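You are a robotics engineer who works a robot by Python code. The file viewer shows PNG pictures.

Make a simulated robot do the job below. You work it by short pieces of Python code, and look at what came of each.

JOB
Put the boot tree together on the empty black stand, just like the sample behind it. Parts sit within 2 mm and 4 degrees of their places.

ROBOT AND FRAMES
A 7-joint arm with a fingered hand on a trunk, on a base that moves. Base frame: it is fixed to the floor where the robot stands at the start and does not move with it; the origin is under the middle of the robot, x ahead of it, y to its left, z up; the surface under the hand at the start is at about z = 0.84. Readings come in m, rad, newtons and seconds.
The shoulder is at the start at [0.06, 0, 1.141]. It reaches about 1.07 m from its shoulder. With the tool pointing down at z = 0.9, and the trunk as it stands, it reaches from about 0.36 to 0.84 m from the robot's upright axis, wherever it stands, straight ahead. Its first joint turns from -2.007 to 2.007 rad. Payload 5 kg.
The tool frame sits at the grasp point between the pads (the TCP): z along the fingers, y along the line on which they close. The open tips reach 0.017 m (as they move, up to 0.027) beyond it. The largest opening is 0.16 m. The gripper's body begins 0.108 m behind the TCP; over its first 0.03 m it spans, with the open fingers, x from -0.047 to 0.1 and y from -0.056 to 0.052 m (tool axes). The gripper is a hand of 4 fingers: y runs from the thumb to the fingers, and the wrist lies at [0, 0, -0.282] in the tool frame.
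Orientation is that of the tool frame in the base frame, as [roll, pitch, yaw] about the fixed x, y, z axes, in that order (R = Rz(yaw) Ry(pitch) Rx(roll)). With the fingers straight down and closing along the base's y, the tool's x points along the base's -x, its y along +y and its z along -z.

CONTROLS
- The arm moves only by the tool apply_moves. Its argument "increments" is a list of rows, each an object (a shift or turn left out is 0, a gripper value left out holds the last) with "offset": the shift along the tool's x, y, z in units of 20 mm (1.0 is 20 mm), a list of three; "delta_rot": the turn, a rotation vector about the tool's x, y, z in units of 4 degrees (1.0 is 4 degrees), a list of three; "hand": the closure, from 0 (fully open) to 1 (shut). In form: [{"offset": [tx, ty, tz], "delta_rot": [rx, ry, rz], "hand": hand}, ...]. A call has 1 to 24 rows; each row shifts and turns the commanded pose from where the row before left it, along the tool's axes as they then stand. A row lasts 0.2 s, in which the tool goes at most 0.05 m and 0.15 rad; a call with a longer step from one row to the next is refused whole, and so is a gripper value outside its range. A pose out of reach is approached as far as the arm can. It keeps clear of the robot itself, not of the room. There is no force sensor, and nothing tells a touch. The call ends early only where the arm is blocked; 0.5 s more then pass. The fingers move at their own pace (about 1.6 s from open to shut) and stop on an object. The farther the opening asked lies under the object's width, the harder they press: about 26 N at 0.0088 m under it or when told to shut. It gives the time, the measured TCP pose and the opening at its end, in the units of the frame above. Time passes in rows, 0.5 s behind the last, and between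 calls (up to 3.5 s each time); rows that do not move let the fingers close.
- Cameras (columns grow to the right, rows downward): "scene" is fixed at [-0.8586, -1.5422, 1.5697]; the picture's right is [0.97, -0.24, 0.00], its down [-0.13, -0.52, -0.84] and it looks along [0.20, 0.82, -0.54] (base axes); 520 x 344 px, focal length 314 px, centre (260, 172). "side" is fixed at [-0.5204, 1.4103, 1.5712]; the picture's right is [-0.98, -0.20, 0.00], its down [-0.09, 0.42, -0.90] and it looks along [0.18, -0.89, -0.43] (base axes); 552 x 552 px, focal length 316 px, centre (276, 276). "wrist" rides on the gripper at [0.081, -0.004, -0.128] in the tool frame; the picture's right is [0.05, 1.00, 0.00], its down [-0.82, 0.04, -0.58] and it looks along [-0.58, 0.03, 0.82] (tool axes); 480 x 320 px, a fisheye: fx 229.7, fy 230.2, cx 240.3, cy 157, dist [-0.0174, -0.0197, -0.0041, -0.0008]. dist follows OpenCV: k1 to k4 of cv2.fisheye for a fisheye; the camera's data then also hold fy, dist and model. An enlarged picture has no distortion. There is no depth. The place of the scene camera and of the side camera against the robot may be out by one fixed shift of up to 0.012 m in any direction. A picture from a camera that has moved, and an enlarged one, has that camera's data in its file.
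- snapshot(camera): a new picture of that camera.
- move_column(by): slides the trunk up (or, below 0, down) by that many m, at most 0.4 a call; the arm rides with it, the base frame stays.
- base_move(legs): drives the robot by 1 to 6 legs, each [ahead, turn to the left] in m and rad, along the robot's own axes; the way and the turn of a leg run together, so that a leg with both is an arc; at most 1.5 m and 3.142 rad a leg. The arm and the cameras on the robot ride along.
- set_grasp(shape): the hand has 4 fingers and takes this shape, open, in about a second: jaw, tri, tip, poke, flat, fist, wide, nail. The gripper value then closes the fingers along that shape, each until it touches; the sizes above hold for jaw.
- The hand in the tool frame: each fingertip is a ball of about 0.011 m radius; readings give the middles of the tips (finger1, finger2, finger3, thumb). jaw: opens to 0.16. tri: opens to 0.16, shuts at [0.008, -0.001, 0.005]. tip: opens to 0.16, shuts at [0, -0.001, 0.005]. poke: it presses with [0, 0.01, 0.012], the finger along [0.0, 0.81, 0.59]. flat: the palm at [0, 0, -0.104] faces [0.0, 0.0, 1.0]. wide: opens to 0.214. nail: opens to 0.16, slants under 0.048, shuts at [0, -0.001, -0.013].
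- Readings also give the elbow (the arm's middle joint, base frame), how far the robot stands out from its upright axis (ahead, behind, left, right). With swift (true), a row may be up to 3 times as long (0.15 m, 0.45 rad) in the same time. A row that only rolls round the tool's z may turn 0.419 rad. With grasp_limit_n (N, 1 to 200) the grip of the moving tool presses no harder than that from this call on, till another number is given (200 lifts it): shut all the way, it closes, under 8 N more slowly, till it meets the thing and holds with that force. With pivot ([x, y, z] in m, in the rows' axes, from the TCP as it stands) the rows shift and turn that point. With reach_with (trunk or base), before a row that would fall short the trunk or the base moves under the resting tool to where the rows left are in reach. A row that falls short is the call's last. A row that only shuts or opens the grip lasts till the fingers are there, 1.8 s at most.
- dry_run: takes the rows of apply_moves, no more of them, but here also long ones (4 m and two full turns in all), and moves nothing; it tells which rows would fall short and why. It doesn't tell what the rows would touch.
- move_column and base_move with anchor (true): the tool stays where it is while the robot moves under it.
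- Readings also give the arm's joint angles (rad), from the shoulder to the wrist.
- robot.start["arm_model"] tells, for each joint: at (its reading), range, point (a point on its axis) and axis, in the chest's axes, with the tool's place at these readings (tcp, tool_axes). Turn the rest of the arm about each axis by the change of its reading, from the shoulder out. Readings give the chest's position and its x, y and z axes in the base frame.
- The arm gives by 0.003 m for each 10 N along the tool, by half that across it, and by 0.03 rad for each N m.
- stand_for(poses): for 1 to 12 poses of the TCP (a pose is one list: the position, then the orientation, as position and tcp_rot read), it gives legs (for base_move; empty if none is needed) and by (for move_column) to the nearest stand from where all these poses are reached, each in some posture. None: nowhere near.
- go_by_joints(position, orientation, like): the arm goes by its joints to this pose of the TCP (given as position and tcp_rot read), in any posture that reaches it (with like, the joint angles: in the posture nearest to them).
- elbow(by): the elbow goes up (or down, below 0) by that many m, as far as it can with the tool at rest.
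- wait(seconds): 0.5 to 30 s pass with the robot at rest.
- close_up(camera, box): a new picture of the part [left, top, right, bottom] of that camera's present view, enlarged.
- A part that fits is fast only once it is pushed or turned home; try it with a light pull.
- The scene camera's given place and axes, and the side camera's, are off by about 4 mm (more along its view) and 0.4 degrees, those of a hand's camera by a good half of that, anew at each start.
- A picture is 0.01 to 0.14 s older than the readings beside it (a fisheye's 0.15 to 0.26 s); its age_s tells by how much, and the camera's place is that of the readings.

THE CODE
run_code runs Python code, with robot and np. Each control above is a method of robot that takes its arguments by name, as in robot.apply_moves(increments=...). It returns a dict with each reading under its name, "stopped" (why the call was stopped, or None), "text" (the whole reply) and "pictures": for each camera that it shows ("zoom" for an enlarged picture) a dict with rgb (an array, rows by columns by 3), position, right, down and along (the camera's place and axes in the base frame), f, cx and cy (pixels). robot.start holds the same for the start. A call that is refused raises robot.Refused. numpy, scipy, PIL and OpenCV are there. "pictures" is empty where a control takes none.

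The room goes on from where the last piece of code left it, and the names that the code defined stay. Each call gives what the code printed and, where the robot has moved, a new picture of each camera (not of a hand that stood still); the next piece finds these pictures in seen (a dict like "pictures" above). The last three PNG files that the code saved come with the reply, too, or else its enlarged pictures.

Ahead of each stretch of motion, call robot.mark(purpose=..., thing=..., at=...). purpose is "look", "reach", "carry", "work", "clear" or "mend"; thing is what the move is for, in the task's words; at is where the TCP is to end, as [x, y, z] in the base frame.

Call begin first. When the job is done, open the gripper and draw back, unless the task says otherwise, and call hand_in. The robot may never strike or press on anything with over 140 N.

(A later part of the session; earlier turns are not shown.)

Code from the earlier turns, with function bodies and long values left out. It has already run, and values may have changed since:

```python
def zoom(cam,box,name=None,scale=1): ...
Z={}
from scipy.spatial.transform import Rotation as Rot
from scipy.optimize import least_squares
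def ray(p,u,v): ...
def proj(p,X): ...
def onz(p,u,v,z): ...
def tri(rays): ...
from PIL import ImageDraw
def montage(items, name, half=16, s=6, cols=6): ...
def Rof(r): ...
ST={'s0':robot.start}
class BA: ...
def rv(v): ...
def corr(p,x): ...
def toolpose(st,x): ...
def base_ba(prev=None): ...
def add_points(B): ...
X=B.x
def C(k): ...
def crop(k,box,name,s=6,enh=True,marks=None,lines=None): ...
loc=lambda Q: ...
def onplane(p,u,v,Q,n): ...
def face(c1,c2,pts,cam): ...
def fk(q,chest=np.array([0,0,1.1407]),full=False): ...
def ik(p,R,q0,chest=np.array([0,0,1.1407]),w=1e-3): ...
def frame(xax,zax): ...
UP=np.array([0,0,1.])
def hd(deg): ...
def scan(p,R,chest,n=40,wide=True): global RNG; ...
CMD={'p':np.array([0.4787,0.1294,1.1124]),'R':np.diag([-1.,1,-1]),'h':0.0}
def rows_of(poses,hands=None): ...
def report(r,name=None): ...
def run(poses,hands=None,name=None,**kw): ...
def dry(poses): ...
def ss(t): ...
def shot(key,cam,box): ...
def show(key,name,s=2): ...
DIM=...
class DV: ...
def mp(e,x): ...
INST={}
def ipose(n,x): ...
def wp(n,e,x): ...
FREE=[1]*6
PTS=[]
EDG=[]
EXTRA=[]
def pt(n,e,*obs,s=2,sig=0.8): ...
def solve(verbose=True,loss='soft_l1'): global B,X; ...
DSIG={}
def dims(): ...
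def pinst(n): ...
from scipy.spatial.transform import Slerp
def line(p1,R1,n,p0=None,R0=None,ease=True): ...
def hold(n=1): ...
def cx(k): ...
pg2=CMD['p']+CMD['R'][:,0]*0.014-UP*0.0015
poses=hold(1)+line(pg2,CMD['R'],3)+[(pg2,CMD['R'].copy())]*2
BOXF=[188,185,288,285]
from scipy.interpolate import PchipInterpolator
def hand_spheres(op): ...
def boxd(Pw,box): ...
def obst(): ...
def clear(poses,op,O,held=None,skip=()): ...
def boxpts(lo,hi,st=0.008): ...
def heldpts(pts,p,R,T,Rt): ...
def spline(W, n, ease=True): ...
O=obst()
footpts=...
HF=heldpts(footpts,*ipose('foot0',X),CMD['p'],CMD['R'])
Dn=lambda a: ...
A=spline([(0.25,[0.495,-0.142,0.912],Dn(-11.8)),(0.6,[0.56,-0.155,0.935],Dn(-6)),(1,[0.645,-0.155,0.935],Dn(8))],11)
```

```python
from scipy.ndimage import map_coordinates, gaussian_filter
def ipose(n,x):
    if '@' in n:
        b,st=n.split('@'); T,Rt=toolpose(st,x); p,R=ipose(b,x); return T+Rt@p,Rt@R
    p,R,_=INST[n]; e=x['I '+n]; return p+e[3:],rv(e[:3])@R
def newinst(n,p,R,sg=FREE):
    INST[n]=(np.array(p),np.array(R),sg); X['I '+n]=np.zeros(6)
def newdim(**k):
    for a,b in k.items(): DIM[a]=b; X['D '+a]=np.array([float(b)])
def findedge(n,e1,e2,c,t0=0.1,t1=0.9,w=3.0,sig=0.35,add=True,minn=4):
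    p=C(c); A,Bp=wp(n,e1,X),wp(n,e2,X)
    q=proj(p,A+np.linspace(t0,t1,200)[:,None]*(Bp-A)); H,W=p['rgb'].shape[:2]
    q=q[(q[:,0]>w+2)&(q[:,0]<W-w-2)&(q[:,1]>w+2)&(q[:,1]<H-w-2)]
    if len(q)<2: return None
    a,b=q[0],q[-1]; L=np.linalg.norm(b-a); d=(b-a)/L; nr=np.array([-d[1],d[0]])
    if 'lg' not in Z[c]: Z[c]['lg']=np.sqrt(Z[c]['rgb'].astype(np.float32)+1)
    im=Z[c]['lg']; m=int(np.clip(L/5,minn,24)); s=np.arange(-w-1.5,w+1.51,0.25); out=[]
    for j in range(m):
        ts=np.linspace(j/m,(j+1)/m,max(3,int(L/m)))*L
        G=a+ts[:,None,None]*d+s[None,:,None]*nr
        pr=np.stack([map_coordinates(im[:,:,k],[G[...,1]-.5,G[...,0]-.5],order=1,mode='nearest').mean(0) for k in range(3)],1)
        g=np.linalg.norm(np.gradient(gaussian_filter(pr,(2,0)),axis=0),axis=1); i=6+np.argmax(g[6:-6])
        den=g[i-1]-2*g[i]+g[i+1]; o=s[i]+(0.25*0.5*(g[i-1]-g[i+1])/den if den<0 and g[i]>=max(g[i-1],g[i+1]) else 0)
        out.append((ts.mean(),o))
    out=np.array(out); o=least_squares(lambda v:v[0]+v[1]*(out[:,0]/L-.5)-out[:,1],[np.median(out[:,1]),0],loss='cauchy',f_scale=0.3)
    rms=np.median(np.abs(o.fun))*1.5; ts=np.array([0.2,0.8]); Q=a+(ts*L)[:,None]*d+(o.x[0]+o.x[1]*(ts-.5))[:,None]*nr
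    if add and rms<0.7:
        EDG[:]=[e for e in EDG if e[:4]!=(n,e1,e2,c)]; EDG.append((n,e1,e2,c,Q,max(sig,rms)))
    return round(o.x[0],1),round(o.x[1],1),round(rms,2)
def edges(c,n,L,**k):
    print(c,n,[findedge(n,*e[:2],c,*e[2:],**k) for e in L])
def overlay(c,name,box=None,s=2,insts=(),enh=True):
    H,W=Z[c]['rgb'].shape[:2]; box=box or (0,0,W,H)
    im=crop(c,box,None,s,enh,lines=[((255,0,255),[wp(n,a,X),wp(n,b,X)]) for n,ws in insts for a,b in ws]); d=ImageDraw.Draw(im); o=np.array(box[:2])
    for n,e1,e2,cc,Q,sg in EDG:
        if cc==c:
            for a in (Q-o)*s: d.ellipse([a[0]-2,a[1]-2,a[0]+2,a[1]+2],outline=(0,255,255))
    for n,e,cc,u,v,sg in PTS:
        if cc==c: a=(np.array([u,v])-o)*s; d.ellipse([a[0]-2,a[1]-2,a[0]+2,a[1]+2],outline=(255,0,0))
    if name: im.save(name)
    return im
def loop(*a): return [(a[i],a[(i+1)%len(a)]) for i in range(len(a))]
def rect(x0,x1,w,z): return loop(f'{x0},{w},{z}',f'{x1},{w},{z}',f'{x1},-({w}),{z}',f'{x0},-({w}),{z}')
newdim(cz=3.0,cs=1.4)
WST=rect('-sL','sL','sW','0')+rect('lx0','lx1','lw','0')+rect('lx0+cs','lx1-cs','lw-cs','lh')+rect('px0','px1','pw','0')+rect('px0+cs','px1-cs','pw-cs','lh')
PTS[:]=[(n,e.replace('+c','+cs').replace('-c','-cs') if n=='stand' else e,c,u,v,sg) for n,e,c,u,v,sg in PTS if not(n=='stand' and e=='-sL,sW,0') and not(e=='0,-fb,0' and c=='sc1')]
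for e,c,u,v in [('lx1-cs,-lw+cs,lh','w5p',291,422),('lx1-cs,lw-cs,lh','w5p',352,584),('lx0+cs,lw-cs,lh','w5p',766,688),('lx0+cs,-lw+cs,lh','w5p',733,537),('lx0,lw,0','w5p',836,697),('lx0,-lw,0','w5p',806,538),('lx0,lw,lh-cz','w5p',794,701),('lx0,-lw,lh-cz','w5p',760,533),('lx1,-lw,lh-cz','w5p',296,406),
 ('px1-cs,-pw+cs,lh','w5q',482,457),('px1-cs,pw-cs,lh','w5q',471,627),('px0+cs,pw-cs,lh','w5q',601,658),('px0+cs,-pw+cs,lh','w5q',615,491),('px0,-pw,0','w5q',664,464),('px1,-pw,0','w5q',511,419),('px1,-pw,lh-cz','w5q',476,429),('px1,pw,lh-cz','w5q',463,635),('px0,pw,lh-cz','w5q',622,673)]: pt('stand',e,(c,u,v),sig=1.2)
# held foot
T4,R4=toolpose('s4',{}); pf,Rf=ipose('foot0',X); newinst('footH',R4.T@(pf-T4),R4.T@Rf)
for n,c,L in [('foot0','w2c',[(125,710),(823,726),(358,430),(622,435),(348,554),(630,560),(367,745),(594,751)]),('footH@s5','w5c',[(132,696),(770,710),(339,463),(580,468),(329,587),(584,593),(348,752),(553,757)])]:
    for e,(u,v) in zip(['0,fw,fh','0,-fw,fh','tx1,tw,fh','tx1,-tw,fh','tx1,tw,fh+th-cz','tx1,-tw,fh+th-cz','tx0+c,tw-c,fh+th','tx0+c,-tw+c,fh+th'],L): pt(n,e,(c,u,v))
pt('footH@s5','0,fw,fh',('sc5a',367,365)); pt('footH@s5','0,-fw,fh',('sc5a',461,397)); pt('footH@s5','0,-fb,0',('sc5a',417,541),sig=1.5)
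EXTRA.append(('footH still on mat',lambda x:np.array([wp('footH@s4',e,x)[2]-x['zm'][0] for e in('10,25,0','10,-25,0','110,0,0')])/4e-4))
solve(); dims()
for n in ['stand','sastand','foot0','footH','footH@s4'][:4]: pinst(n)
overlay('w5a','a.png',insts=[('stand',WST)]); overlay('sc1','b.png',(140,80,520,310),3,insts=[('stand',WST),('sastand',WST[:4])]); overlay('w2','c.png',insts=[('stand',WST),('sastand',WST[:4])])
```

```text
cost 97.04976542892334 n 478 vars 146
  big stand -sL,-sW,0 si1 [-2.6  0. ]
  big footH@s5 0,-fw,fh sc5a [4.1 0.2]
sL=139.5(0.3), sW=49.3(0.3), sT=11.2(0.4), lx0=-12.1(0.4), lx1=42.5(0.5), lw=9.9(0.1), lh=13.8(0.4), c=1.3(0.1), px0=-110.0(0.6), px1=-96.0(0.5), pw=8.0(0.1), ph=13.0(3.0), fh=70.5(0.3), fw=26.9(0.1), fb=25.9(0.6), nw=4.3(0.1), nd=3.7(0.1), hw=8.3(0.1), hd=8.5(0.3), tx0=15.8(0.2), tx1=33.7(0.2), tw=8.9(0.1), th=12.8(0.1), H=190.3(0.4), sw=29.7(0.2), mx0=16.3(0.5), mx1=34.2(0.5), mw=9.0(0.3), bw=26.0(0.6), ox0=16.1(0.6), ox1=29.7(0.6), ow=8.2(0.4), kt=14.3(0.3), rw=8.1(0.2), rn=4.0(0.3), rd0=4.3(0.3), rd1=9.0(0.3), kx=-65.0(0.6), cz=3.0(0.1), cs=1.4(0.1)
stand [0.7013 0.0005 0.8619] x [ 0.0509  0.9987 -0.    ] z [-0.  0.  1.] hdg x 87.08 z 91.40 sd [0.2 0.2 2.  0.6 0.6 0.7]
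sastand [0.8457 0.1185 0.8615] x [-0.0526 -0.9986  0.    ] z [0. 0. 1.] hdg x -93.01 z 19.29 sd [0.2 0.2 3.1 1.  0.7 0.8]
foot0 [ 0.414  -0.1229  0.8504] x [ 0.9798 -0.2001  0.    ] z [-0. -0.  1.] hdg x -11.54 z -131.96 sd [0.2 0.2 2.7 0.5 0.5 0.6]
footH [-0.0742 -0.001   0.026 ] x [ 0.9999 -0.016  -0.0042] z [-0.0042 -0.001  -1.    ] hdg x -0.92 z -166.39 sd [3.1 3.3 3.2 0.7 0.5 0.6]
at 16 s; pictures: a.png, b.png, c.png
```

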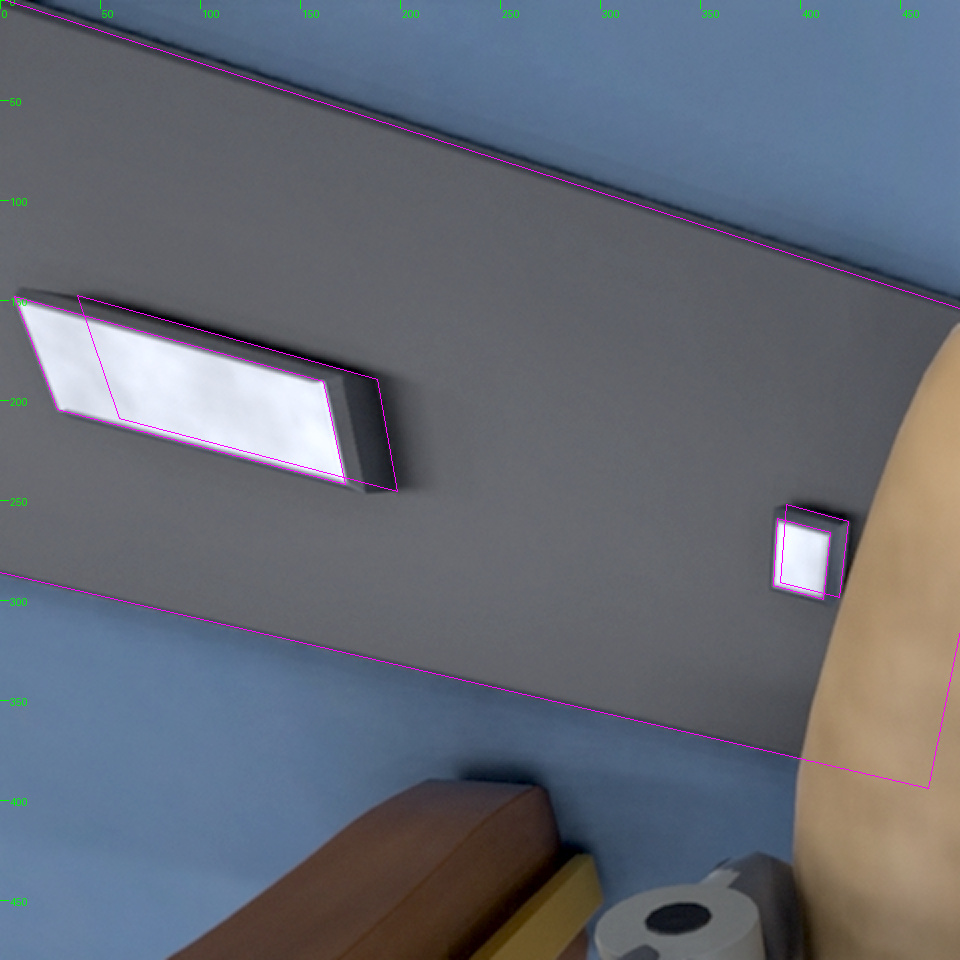

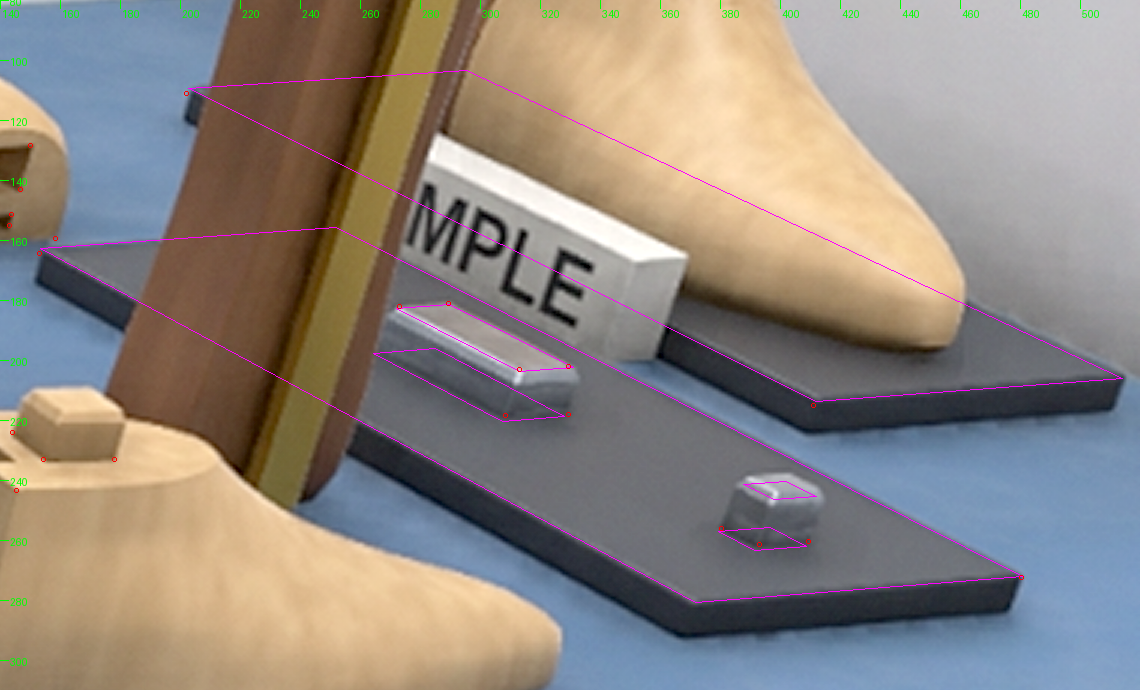

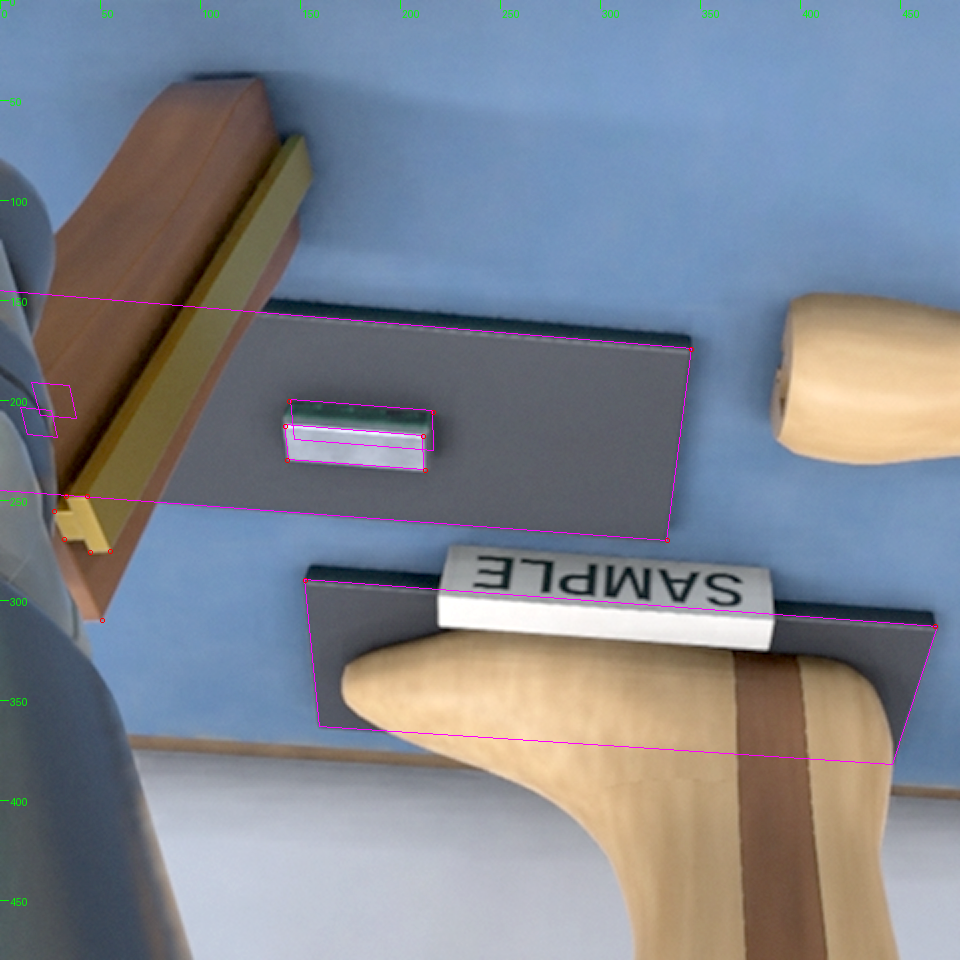

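```python
PTS[:]=[(n,e.replace('lh','ph') if (n=='stand' and e.startswith('px')) else e,c,u,v,sg) for n,e,c,u,v,sg in PTS if not(n=='footH@s5' and e=='0,-fw,fh' and c=='sc5a')]
for e,u,v in [('px1-cs,pw-cs,ph',388,238.5),('px1-cs,-pw+cs,ph',402.5,237.7),('px0+cs,-pw+cs,ph',410,242.5),('px0+cs,pw-cs,ph',398,243)]: pt('stand',e,('sc1',u,v),s=1,sig=1.2)
WST=rect('-sL','sL','sW','0')+rect('lx0','lx1','lw','0')+rect('lx0+cs','lx1-cs','lw-cs','lh')+rect('px0','px1','pw','0')+rect('px0+cs','px1-cs','pw-cs','ph')
edges('w2','stand',[('sL,sW,0','sL,-sW,0'),('sL,-sW,0','-sL,-sW,0',0.02,0.6)],sig=0.5)
edges('w2','sastand',[('sL,sW,0','sL,-sW,0',0.4,0.95),('-sL,sW,0','-sL,-sW,0',0.2,0.95)],sig=0.5)
edges('w5a','stand',[('sL,sW,0','-sL,sW,0',0.1,0.85)],sig=0.8)
edges('w2','sastand',[('kx+kt,-32.3,12','kx+kt,-32.3,32'),('kx-kt,-32.3,12','kx-kt,-32.3,32'),('kx+kt,-26,80','kx+kt,-26.5,120'),('kx-kt,-26,80','kx-kt,-26.5,120')],sig=0.6)
edges('si2','sastand',[('kx+kt,-sw,H','kx+kt,sw,H',0.05,0.3),('kx-kt,-sw,H','kx-kt,sw,H',0.05,0.3),('-sL,sW,0','-sL,-sW,0')],sig=0.6)
edges('sc2','sastand',[('kx+kt,-sw,H','kx+kt,sw,H',0.05,0.95),('kx-kt,-sw,H','kx-kt,sw,H',0.05,0.5)],sig=0.6)
solve(); dims()
show('w5k','a.png')
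WK=rect('-kt','kt','sw','H')+rect('kt+rd0','kt+rd1','rw','H')+rect('-kt-rd0','-kt-rd1','rw','H')+[(f'{a}*(kt+rd1),{b}*rw,3',f'{a}*(kt+rd1),{b}*rw,H') for a in(1,-1) for b in (1,-1)]
overlay('si1','b.png',(20,20,220,400),3,insts=[('key0',WK)])
WF=[('0,fw,fh','0,-fw,fh'),('0,fb,0','0,-fb,0'),('0,nw,0','0,nw,fh'),('0,-nw,0','0,-nw,fh')]+rect('tx0','tx1','tw','fh')+rect('tx0+c','tx1-c','tw-c','fh+th')+rect('nd','hd','hw','fh')
overlay('sc5a','c.png',(140,150,290,290),6,insts=[('footH@s5',WF)])
```

```text
w2 stand [(np.float64(-0.5), np.float64(0.4), np.float64(0.08)), (np.float64(-0.6), np.float64(0.5), np.float64(0.05))]
w2 sastand [(np.float64(-0.5), np.float64(-0.3), np.float64(0.04)), (np.float64(-0.3), np.float64(0.3), np.float64(0.07))]
w5a stand [(np.float64(-1.7), np.float64(-1.0), np.float64(0.27))]
w2 sastand [(np.float64(1.1), np.float64(-0.1), np.float64(0.09)), (np.float64(0.1), np.float64(-0.3), np.float64(0.02)), (np.float64(1.0), np.float64(-0.1), np.float64(0.12)), (np.float64(-0.5), np.float64(-0.2), np.float64(0.03))]
si2 sastand [(np.float64(1.2), np.float64(0.3), np.float64(0.14)), (np.float64(0.7), np.float64(0.2), np.float64(0.12)), (np.float64(0.3), np.float64(-0.3), np.float64(0.32))]
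sc2 sastand [(np.float64(-1.3), np.float64(0.4), np.float64(0.28)), (np.float64(-1.2), np.float64(0.0), np.float64(0.24))]
cost 102.54388983147481 n 512 vars 146
  big stand sL,sW,0 sc1 [ 0.5 -2.7]
  big stand -sL,-sW,0 si1 [-3.1  0.1]
  big footH@s5 0,fw,fh sc5a [-0.2 -2.9]
  big stand px0+cs,-pw+cs,ph sc1 [2.5 0.3]
sL=139.6(0.3), sW=49.1(0.2), sT=11.5(0.4), lx0=-12.1(0.4), lx1=42.6(0.4), lw=9.9(0.1), lh=13.5(0.3), c=1.3(0.1), px0=-110.2(0.5), px1=-96.4(0.5), pw=7.8(0.1), ph=15.7(0.5), fh=70.7(0.3), fw=26.9(0.1), fb=25.8(0.6), nw=4.3(0.1), nd=3.7(0.1), hw=8.3(0.1), hd=8.6(0.3), tx0=15.8(0.2), tx1=33.7(0.2), tw=8.9(0.1), th=12.7(0.1), H=190.8(0.4), sw=29.6(0.2), mx0=16.4(0.5), mx1=34.3(0.5), mw=9.0(0.3), bw=26.0(0.6), ox0=16.1(0.6), ox1=29.6(0.6), ow=8.2(0.4), kt=14.7(0.1), rw=8.1(0.2), rn=4.0(0.3), rd0=4.2(0.3), rd1=8.9(0.3), kx=-64.9(0.3), cz=3.0(0.1), cs=1.4(0.1)
at 16 s; pictures: a.png, b.png, c.png
```

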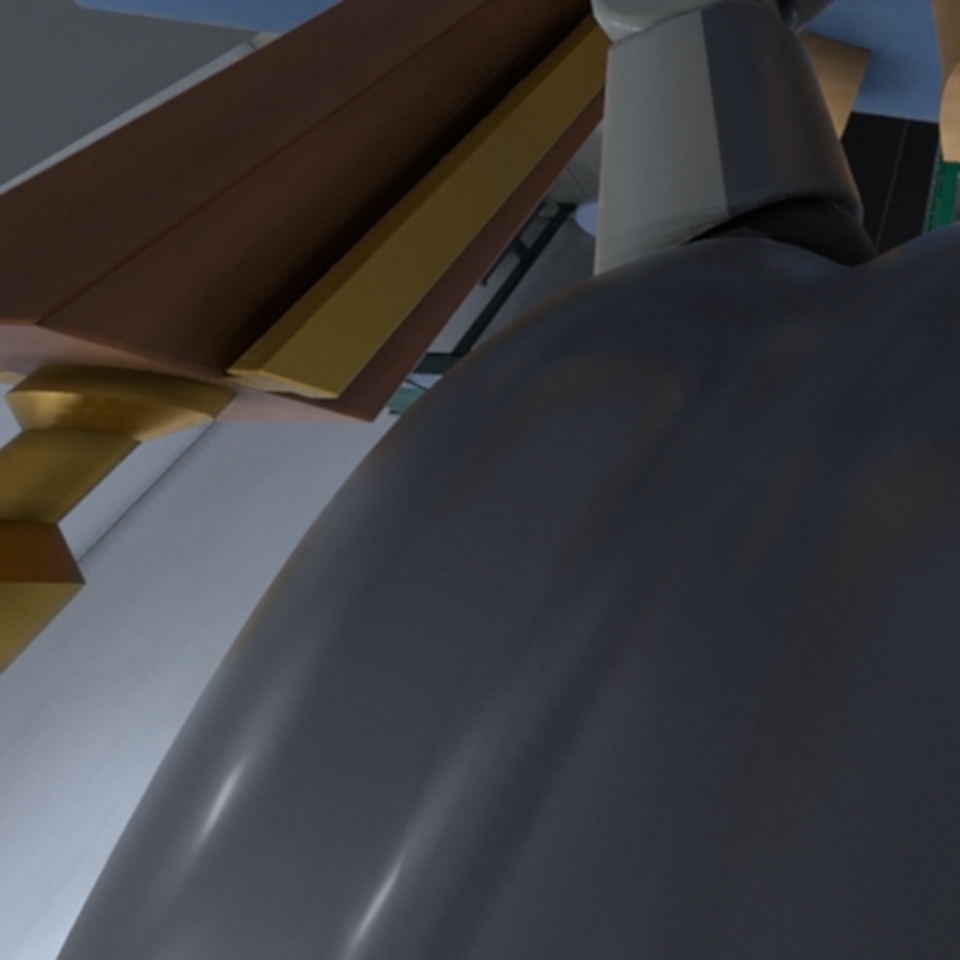

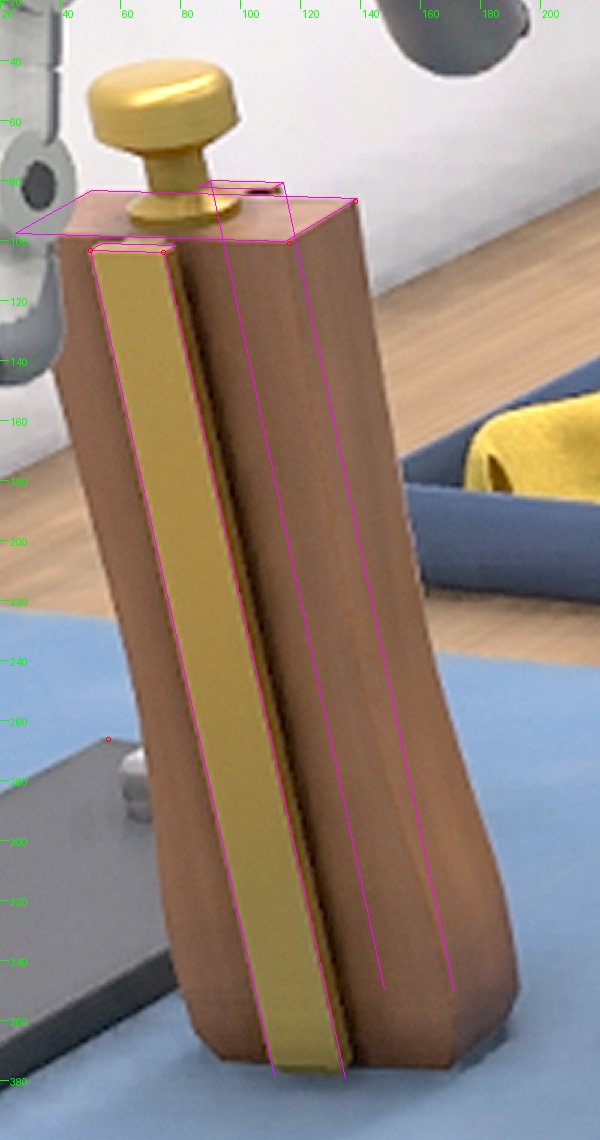

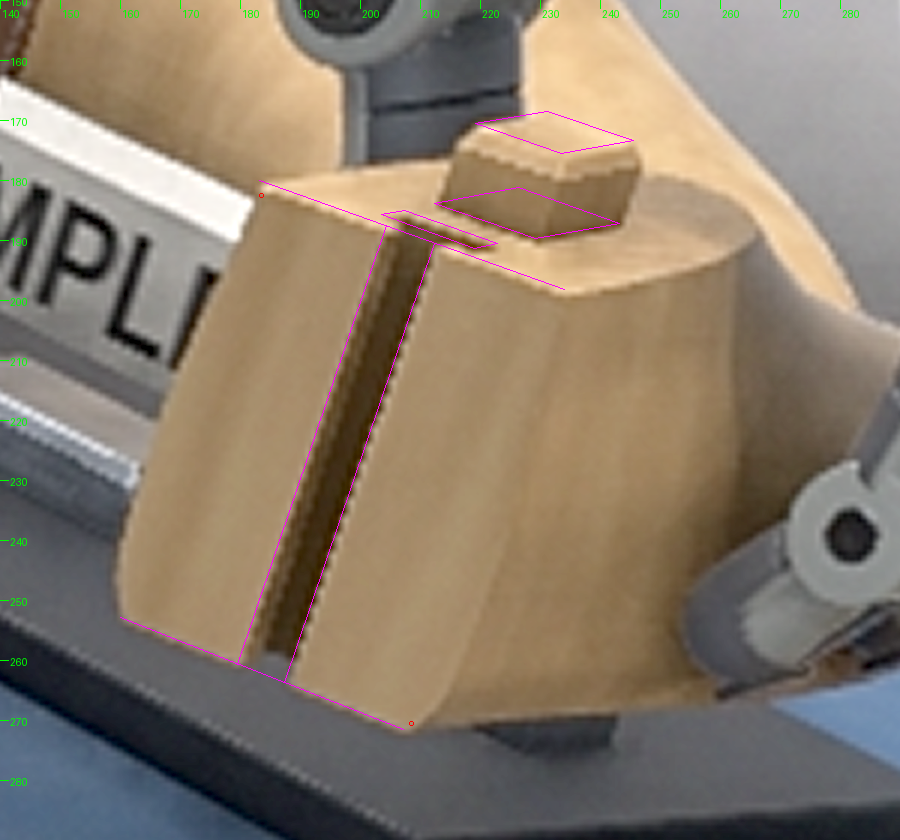

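```python
_fe=findedge
def findedge(*a,**k):
    r=_fe(*a,**k); return None if r is None else tuple(float(v) for v in r)
PTS[:]=[a for a in PTS if not(a[2]=='sc5a')]
FE=[('0,fw,fh','0,nw,fh'),('0,-fw,fh','0,-nw,fh'),('0,fb,0','0,nw,0'),('0,-fb,0','0,-nw,0'),('0,nw,0','0,nw,fh'),('0,-nw,0','0,-nw,fh')]
edges('sc5a','footH@s5',FE[:4]+FE[5:]+[('tx0,-tw,fh','tx1,-tw,fh'),('tx0,tw,fh','tx0,-tw,fh')],w=2,sig=0.5)
edges('sc1','foot0',FE[:2]+FE[3:4]+FE[5:]+[('tx0,-tw,fh','tx1,-tw,fh')],w=2,sig=0.5)
edges('si1','foot0',FE[:5]+[('tx0,tw,fh','tx1,tw,fh')],w=2,sig=0.5)
edges('si1','key0',[('kt+rd1,-rw,10','kt+rd1,-rw,H'),('kt+rd1,rw,10','kt+rd1,rw,H'),('kt,10,H','kt,sw,H'),('-kt,10,H','-kt,sw,H')],w=2,sig=0.5)
pt('key0','-kt,-sw,H',('w5k',41,324),sig=2); pt('key0','-kt,sw,H',('w5k',374,420),sig=2); pt('key0','-kt-rd1,rw,H',('w5k',337,398),sig=2); pt('key0','-kt-rd0,-rw,H',('w5k',229,373),sig=2)
solve(); dims()
def tool_for(held,p,R):
    ph,Rh=ipose(held,X); Rt=R@Rh.T; return p-Rt@ph,Rt
def onstand(x,y,z):
    p,R=ipose('stand',X); return p+R@np.array([x,y,z])*1e-3,R
pT,RT=tool_for('footH',*onstand(-50.3,0,19)); print(pT,Rot.from_matrix(RT).as_euler('xyz'))
O=obst()
A=spline([(0.3,[0.70,-0.115,0.935],Dn(38)),(0.55,[0.722,-0.05,0.933],Dn(70)),(0.78,[0.718,0.015,0.925],RT),(0.9,pT+[0.003,0.002,0.008],RT),(1,pT,RT)],17)
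clear(A,0.07,O,HF,skip=['shin']); dry(A)
```

```text
sc5a footH@s5 [(1.1, -0.0, 0.05), (-0.2, 2.4, 0.38), (0.4, 0.0, 0.0), (-0.3, 0.1, 0.01), (0.4, -0.0, 0.09), (1.0, 0.1, 0.05), (0.8, 0.2, 0.11)]
sc1 foot0 [(0.9, -0.2, 0.02), (-0.5, 0.3, 0.07), (0.4, -0.3, 0.13), (0.1, -0.2, 0.06), (0.8, 0.0, 0.03)]
si1 foot0 [(0.8, -0.4, 0.05), (-0.6, -0.1, 0.01), (-0.1, -0.1, 0.04), (0.3, 0.0, 0.04), (0.8, -0.0, 0.2), (-0.4, 0.1, 0.08)]
si1 key0 [(-0.4, -0.0, 0.07), (-0.4, -0.1, 0.04), (0.2, -0.2, 0.05), (0.7, -0.4, 0.24)]
cost 114.36197733259134 n 560 vars 146
  big stand sL,sW,0 sc1 [ 0.6 -2.9]
  big stand -sL,-sW,0 si1 [-3.7  0.2]
  big sastand -sL,-sW,0 sc1 [ 0.4 -2.7]
  big stand px0+cs,-pw+cs,ph sc1 [2.6 0.4]
sL=139.6(0.3), sW=49.0(0.2), sT=11.7(0.4), lx0=-12.0(0.4), lx1=42.7(0.4), lw=9.9(0.1), lh=13.4(0.3), c=1.3(0.1), px0=-110.1(0.4), px1=-96.3(0.4), pw=7.8(0.1), ph=15.6(0.5), fh=70.2(0.2), fw=27.0(0.1), fb=25.7(0.7), nw=4.3(0.1), nd=3.7(0.1), hw=8.3(0.1), hd=8.6(0.3), tx0=15.9(0.2), tx1=33.9(0.1), tw=8.9(0.0), th=12.8(0.1), H=190.6(0.4), sw=29.7(0.2), mx0=16.4(0.5), mx1=34.3(0.5), mw=9.0(0.3), bw=26.1(0.6), ox0=16.0(0.6), ox1=29.6(0.6), ow=8.2(0.4), kt=14.7(0.1), rw=8.2(0.1), rn=4.0(0.3), rd0=4.4(0.3), rd1=9.1(0.3), kx=-65.0(0.3), cz=3.0(0.1), cs=1.4(0.1)
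[0.7047 0.0247 0.9069] [-3.14    0.0034  1.5043]
hand-key 14@16; hand-sample 11@10; hand-stand 27@16; hand-pegs 30@16; hand-tray 36@0; hand-table 39@16; held-key 38@16; held-sample 12@7; held-stand 19@16; held-pegs 4@16; held-heel 51@14; held-tray 43@1; held-table 30@16
max step 0.023288431867895424 0.16415260345237948 17
every row is in reach
fingertips at the last pose, as now bent (base frame): [[0.747, 0.052, 0.901], [0.748, 0.022, 0.901], [0.746, -0.008, 0.901], [0.657, 0.028, 0.903]]
at 16 s; pictures: scene, wrist, side
```

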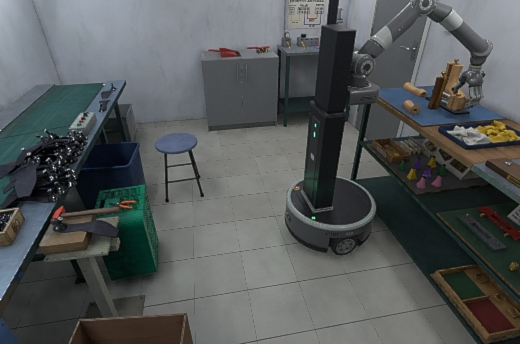

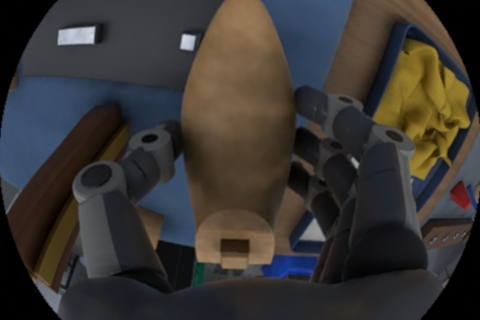

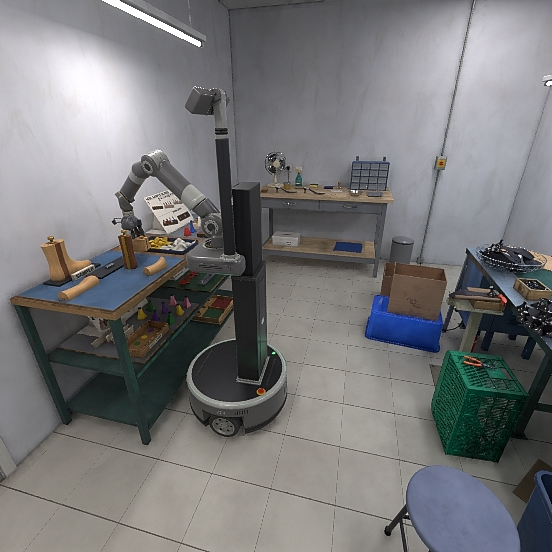

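```python
A=spline([(0.32,[0.695,-0.122,0.937],Dn(42)),(0.58,[0.718,-0.055,0.94],Dn(75)),(0.8,[0.718,0.018,0.93],RT),(0.91,pT+[0.003,0.002,0.008],RT),(1,pT,RT)],20)
clear(A,0.07,O,HF,skip=['shin'])
robot.mark(purpose='carry',thing='foot of the boot tree',at=[float(pT[0]),float(pT[1]),float(pT[2]-0.019)])
r=run(A,None,'s6')
shot('w6c','wrist',BOXF); shot('w6a','wrist',[130,0,350,220]); shot('sc6a','scene',[420,70,500,123]); shot('si6a','side',[75,220,155,300])
overlay('w6a','a.png',insts=[('stand',WST),('footH@s6',WF)]); overlay('sc6a','b.png',insts=[('stand',WST),('footH@s6',WF)]); overlay('si6a','c.png',insts=[('stand',WST),('footH@s6',WF)])
```

```text
hand-key 11@11; hand-sample 17@19; hand-stand 27@19; hand-pegs 30@19; hand-tray 35@0; hand-table 39@19; held-key 38@19; held-sample 22@9; held-stand 19@19; held-pegs 4@19; held-heel 51@17; held-tray 38@3; held-table 30@19
t 19.9 stopped None pos [0.7042, 0.0262, 0.9074] meas-cmd mm [-0.5  1.5  0.5] mrad [ 2.4 -0.2 -7.3] open 0.0664
 q [-0.082, 0.791, -0.065, 1.401, -0.246, 1.114, -0.227] elbow [0.3621, 0.0218, 1.386] chest [0.0004, -0.0001, 1.1411]
 tips [[0.0299, 0.0402, 0.0061], [-0.0004, 0.0427, 0.0063], [-0.031, 0.043, 0.0063], [-0.0003, -0.0479, 0.004]]
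 fk-cmd [0.7 0.5 0.6] [ 2.7 -2.4 -4.7]
at 20 s; pictures: scene, wrist, side, a.png, b.png, c.png
```

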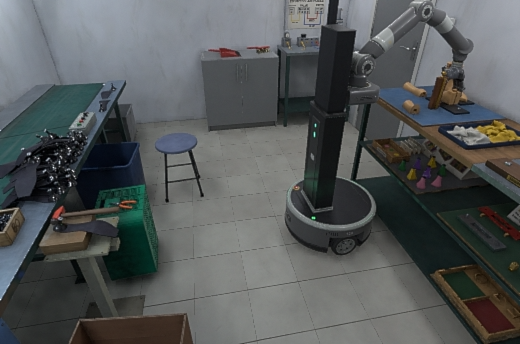

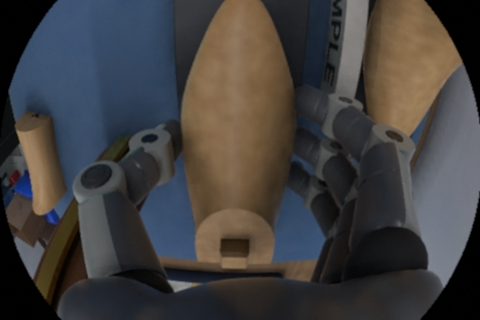

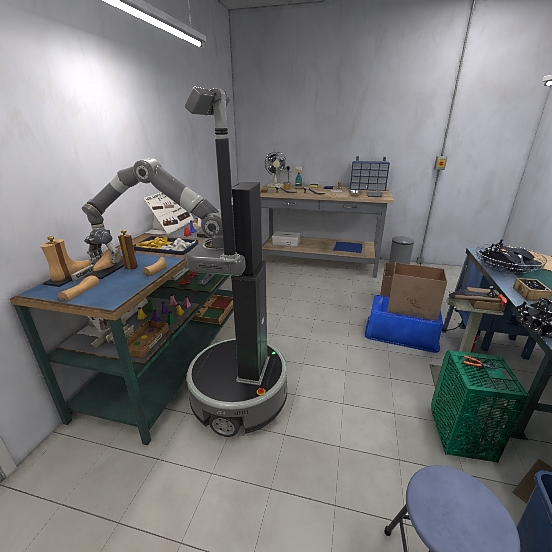

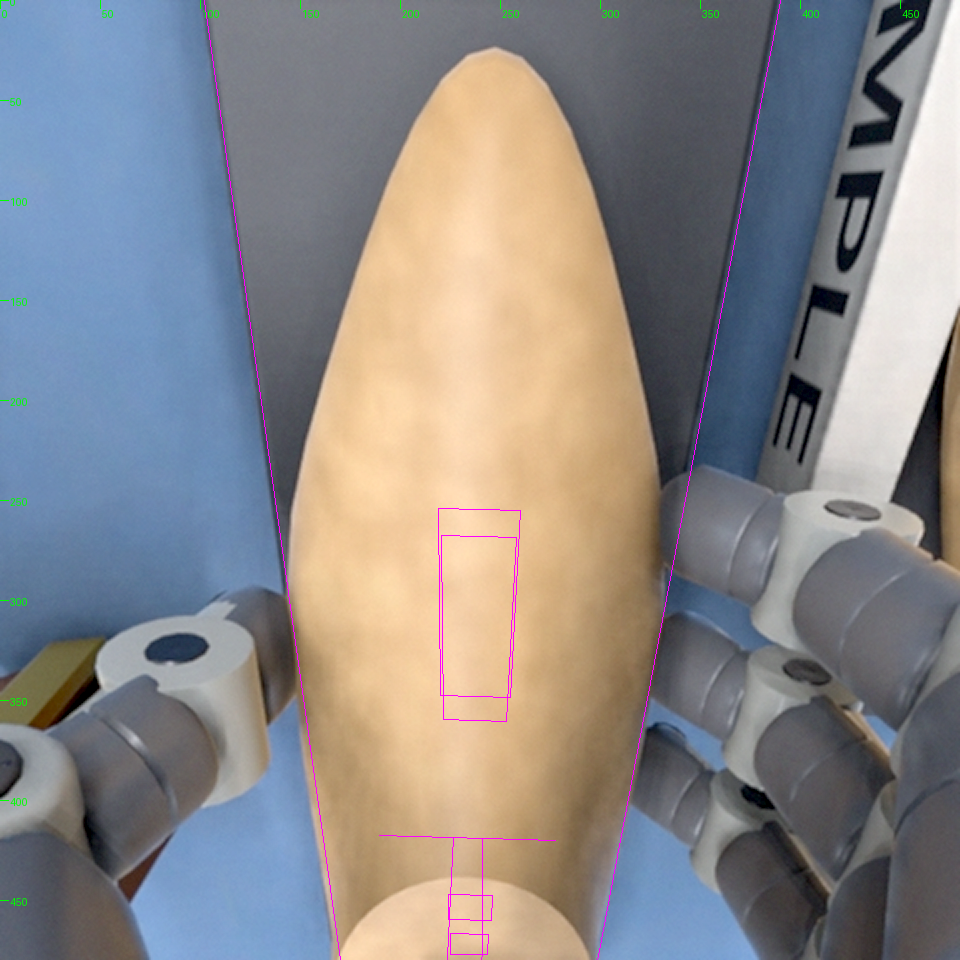

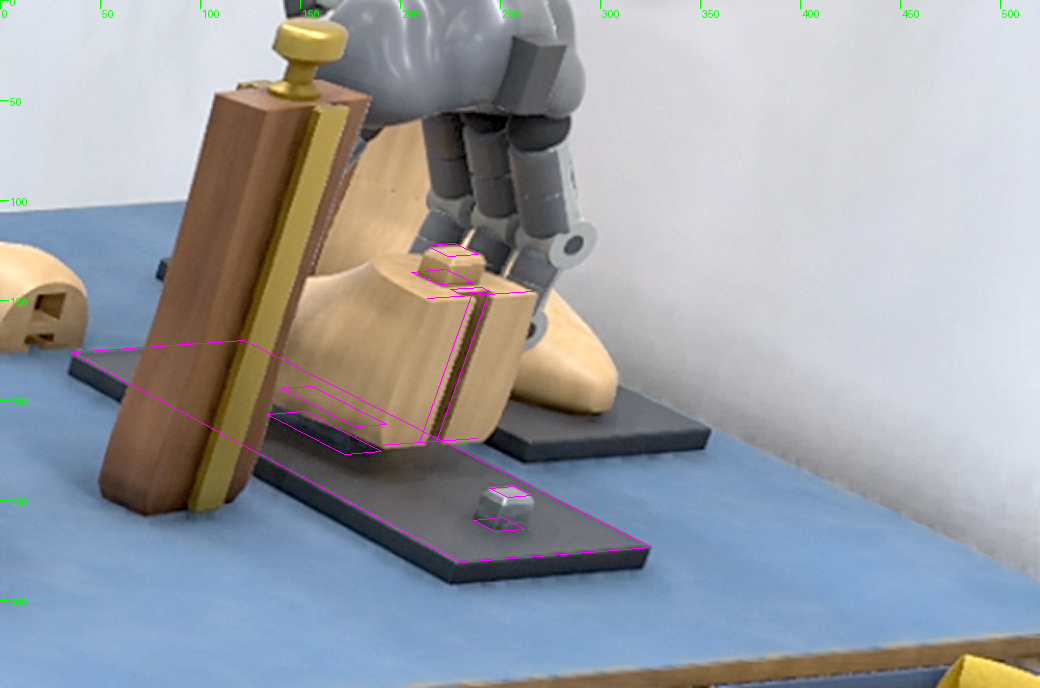

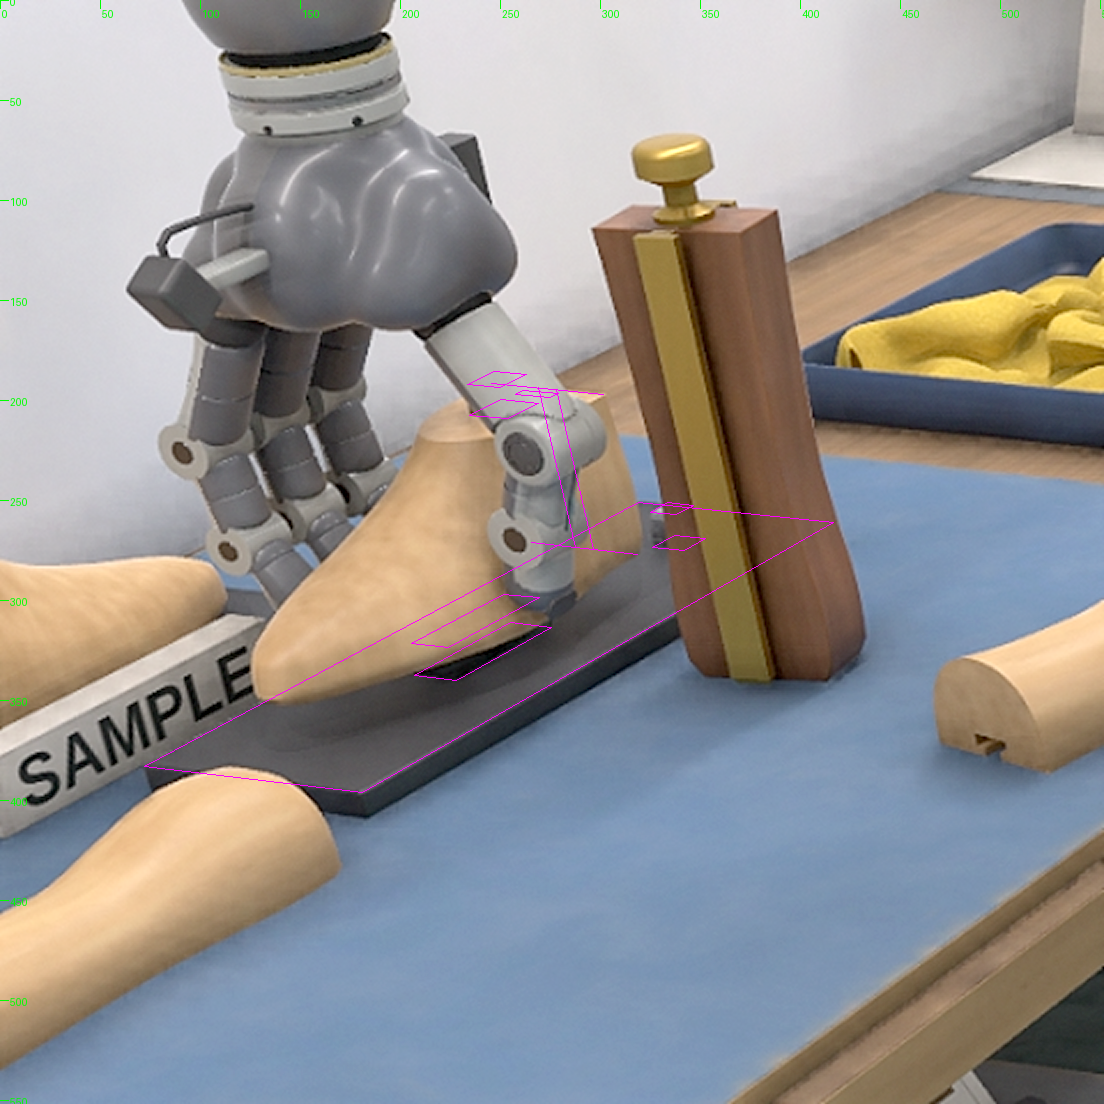

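```python
newdim(toex=170,toez=15,sW2=50); DSIG['toex']=10; DSIG['toez']=6
pt('foot0','toex,0,toez',('w1b',751,132),sig=1); pt('footH@s6','toex,0,toez',('w6a',495,47),sig=1); pt('footH@s6','toex,0,toez',('si6a',253,675),sig=4)
edges('w6a','stand',[('sL,sW2,-1','50,sW2,-1',0.05,0.95),('sL,-sW2,-1','70,-sW2,-1',0.05,0.95)],w=3,sig=0.5)
edges('sc6a','footH@s6',FE[:5]+[('tx0,tw,fh','tx1,tw,fh'),('tx0,tw,fh','tx0,-tw,fh')],w=2.5,sig=0.4)
edges('w6c','footH@s6',[('0,fw,fh','0,14,fh'),('0,-fw,fh','0,-14,fh'),('tx1,tw,fh','tx1,-tw,fh'),('tx1,tw,fh','tx1,tw,fh+th-cz'),('tx1,-tw,fh','tx1,-tw,fh+th-cz'),('tx0+c,tw-c,fh+th','tx0+c,-tw+c,fh+th')],w=3,sig=0.5)
pt('stand','lx1,lw,0',('si6a',456,680),sig=1)
solve(); dims()
def rel(n,ref='stand',pts=()):
    p,R=ipose(n,X); q,S=ipose(ref,X); print(n,'in',ref,'mm',(S.T@(p-q)*1000).round(2),'deg',np.degrees(Rot.from_matrix(S.T@R).as_rotvec()).round(2),[ (S.T@(wp(n,e,X)-q)*1000).round(2) for e in pts])
rel('footH@s6',pts=['65,0,0'])
for k in ['wrist']+['pose '+s for s in ST]: print(k,X[k]*1000)
overlay('sc6a','a.png',(120,110,330,290),5,insts=[('stand',WST),('footH@s6',WF)]); overlay('w6c','b.png',insts=[('footH@s6',WF)]); overlay('w6a','c.png',(80,0,400,200),3,insts=[('stand',WST)])
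```

```text
w6a stand [(0.2, 0.9, 0.1), (3.0, -0.0, 0.01)]
sc6a footH@s6 [(1.8, -0.3, 0.11), (-1.8, -0.4, 0.09), (1.7, 0.0, 0.17), (-1.7, -0.2, 0.17), (2.5, 0.0, 0.0), (-0.3, -0.2, 0.01), (1.7, -0.2, 0.07)]
w6c footH@s6 [(-1.6, 0.2, 0.03), (1.1, 0.3, 0.09), (0.2, 0.2, 0.06), (-0.4, 0.1, 0.06), (-3.0, -0.0, 0.03), (-1.2, 0.2, 0.08)]
cost 139.8664346254961 n 607 vars 155
  big stand sL,sW,0 sc1 [ 0.7 -2.7]
  big stand -sL,-sW,0 si1 [-3.9  0.2]
  big stand px0+cs,-pw+cs,ph sc1 [2.8 0.5]
  big edge footH@s5 0,-fw,fh | 0,-nw,fh sc5a [-0.2  2.6]
  big edge footH@s6 tx1,-tw,fh | tx1,-tw,fh+th-cz w6c [-3.3 -3.3]
sL=139.6(0.3), sW=49.0(0.2), sT=11.7(0.4), lx0=-12.0(0.4), lx1=42.7(0.4), lw=9.9(0.1), lh=13.5(0.3), c=1.4(0.1), px0=-110.2(0.4), px1=-96.4(0.4), pw=7.9(0.1), ph=15.6(0.5), fh=70.2(0.2), fw=27.1(0.1), fb=25.7(0.7), nw=4.3(0.1), nd=3.7(0.1), hw=8.3(0.1), hd=8.6(0.3), tx0=15.8(0.2), tx1=33.9(0.1), tw=9.0(0.0), th=12.8(0.1), H=190.6(0.4), sw=29.7(0.2), mx0=16.4(0.5), mx1=34.3(0.5), mw=9.0(0.3), bw=26.1(0.6), ox0=16.1(0.6), ox1=29.7(0.6), ow=8.2(0.4), kt=14.6(0.1), rw=8.2(0.1), rn=4.0(0.3), rd0=4.4(0.3), rd1=9.0(0.3), kx=-64.9(0.3), cz=3.0(0.1), cs=1.4(0.1), toex=170.5(0.6), toez=16.4(2.8), sW2=49.3(0.2)
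footH@s6 in stand mm [-50.57   0.31  18.47] deg [-0.04 -0.32 -0.51] [array([14.43, -0.27, 18.83])]
wrist [-1.2527 -2.0054 -0.6231 -0.1207  0.4396  1.1652]
pose s0 [-0.1024  1.0054 -0.9996 -0.3235  0.3138 -0.1229]
pose s1 [ 0.7573  0.0423  2.6106 -0.6015  0.1123 -0.3425]
pose s2 [-0.6249  0.2068 -1.5068  0.4252 -0.3865  0.7416]
pose s3 [ 0.  0.  0. -0.  0. -0.]
pose s4 [ 0.1042  0.4377  0.     -0.      0.      0.2207]
pose s5 [-0.013   0.8913 -0.0441  0.1605  0.7589  0.0852]
pose s6 [ 0.2871  0.1163  0.508   0.3465 -0.9091 -0.4948]
at 20 s; pictures: a.png, b.png, c.png
```

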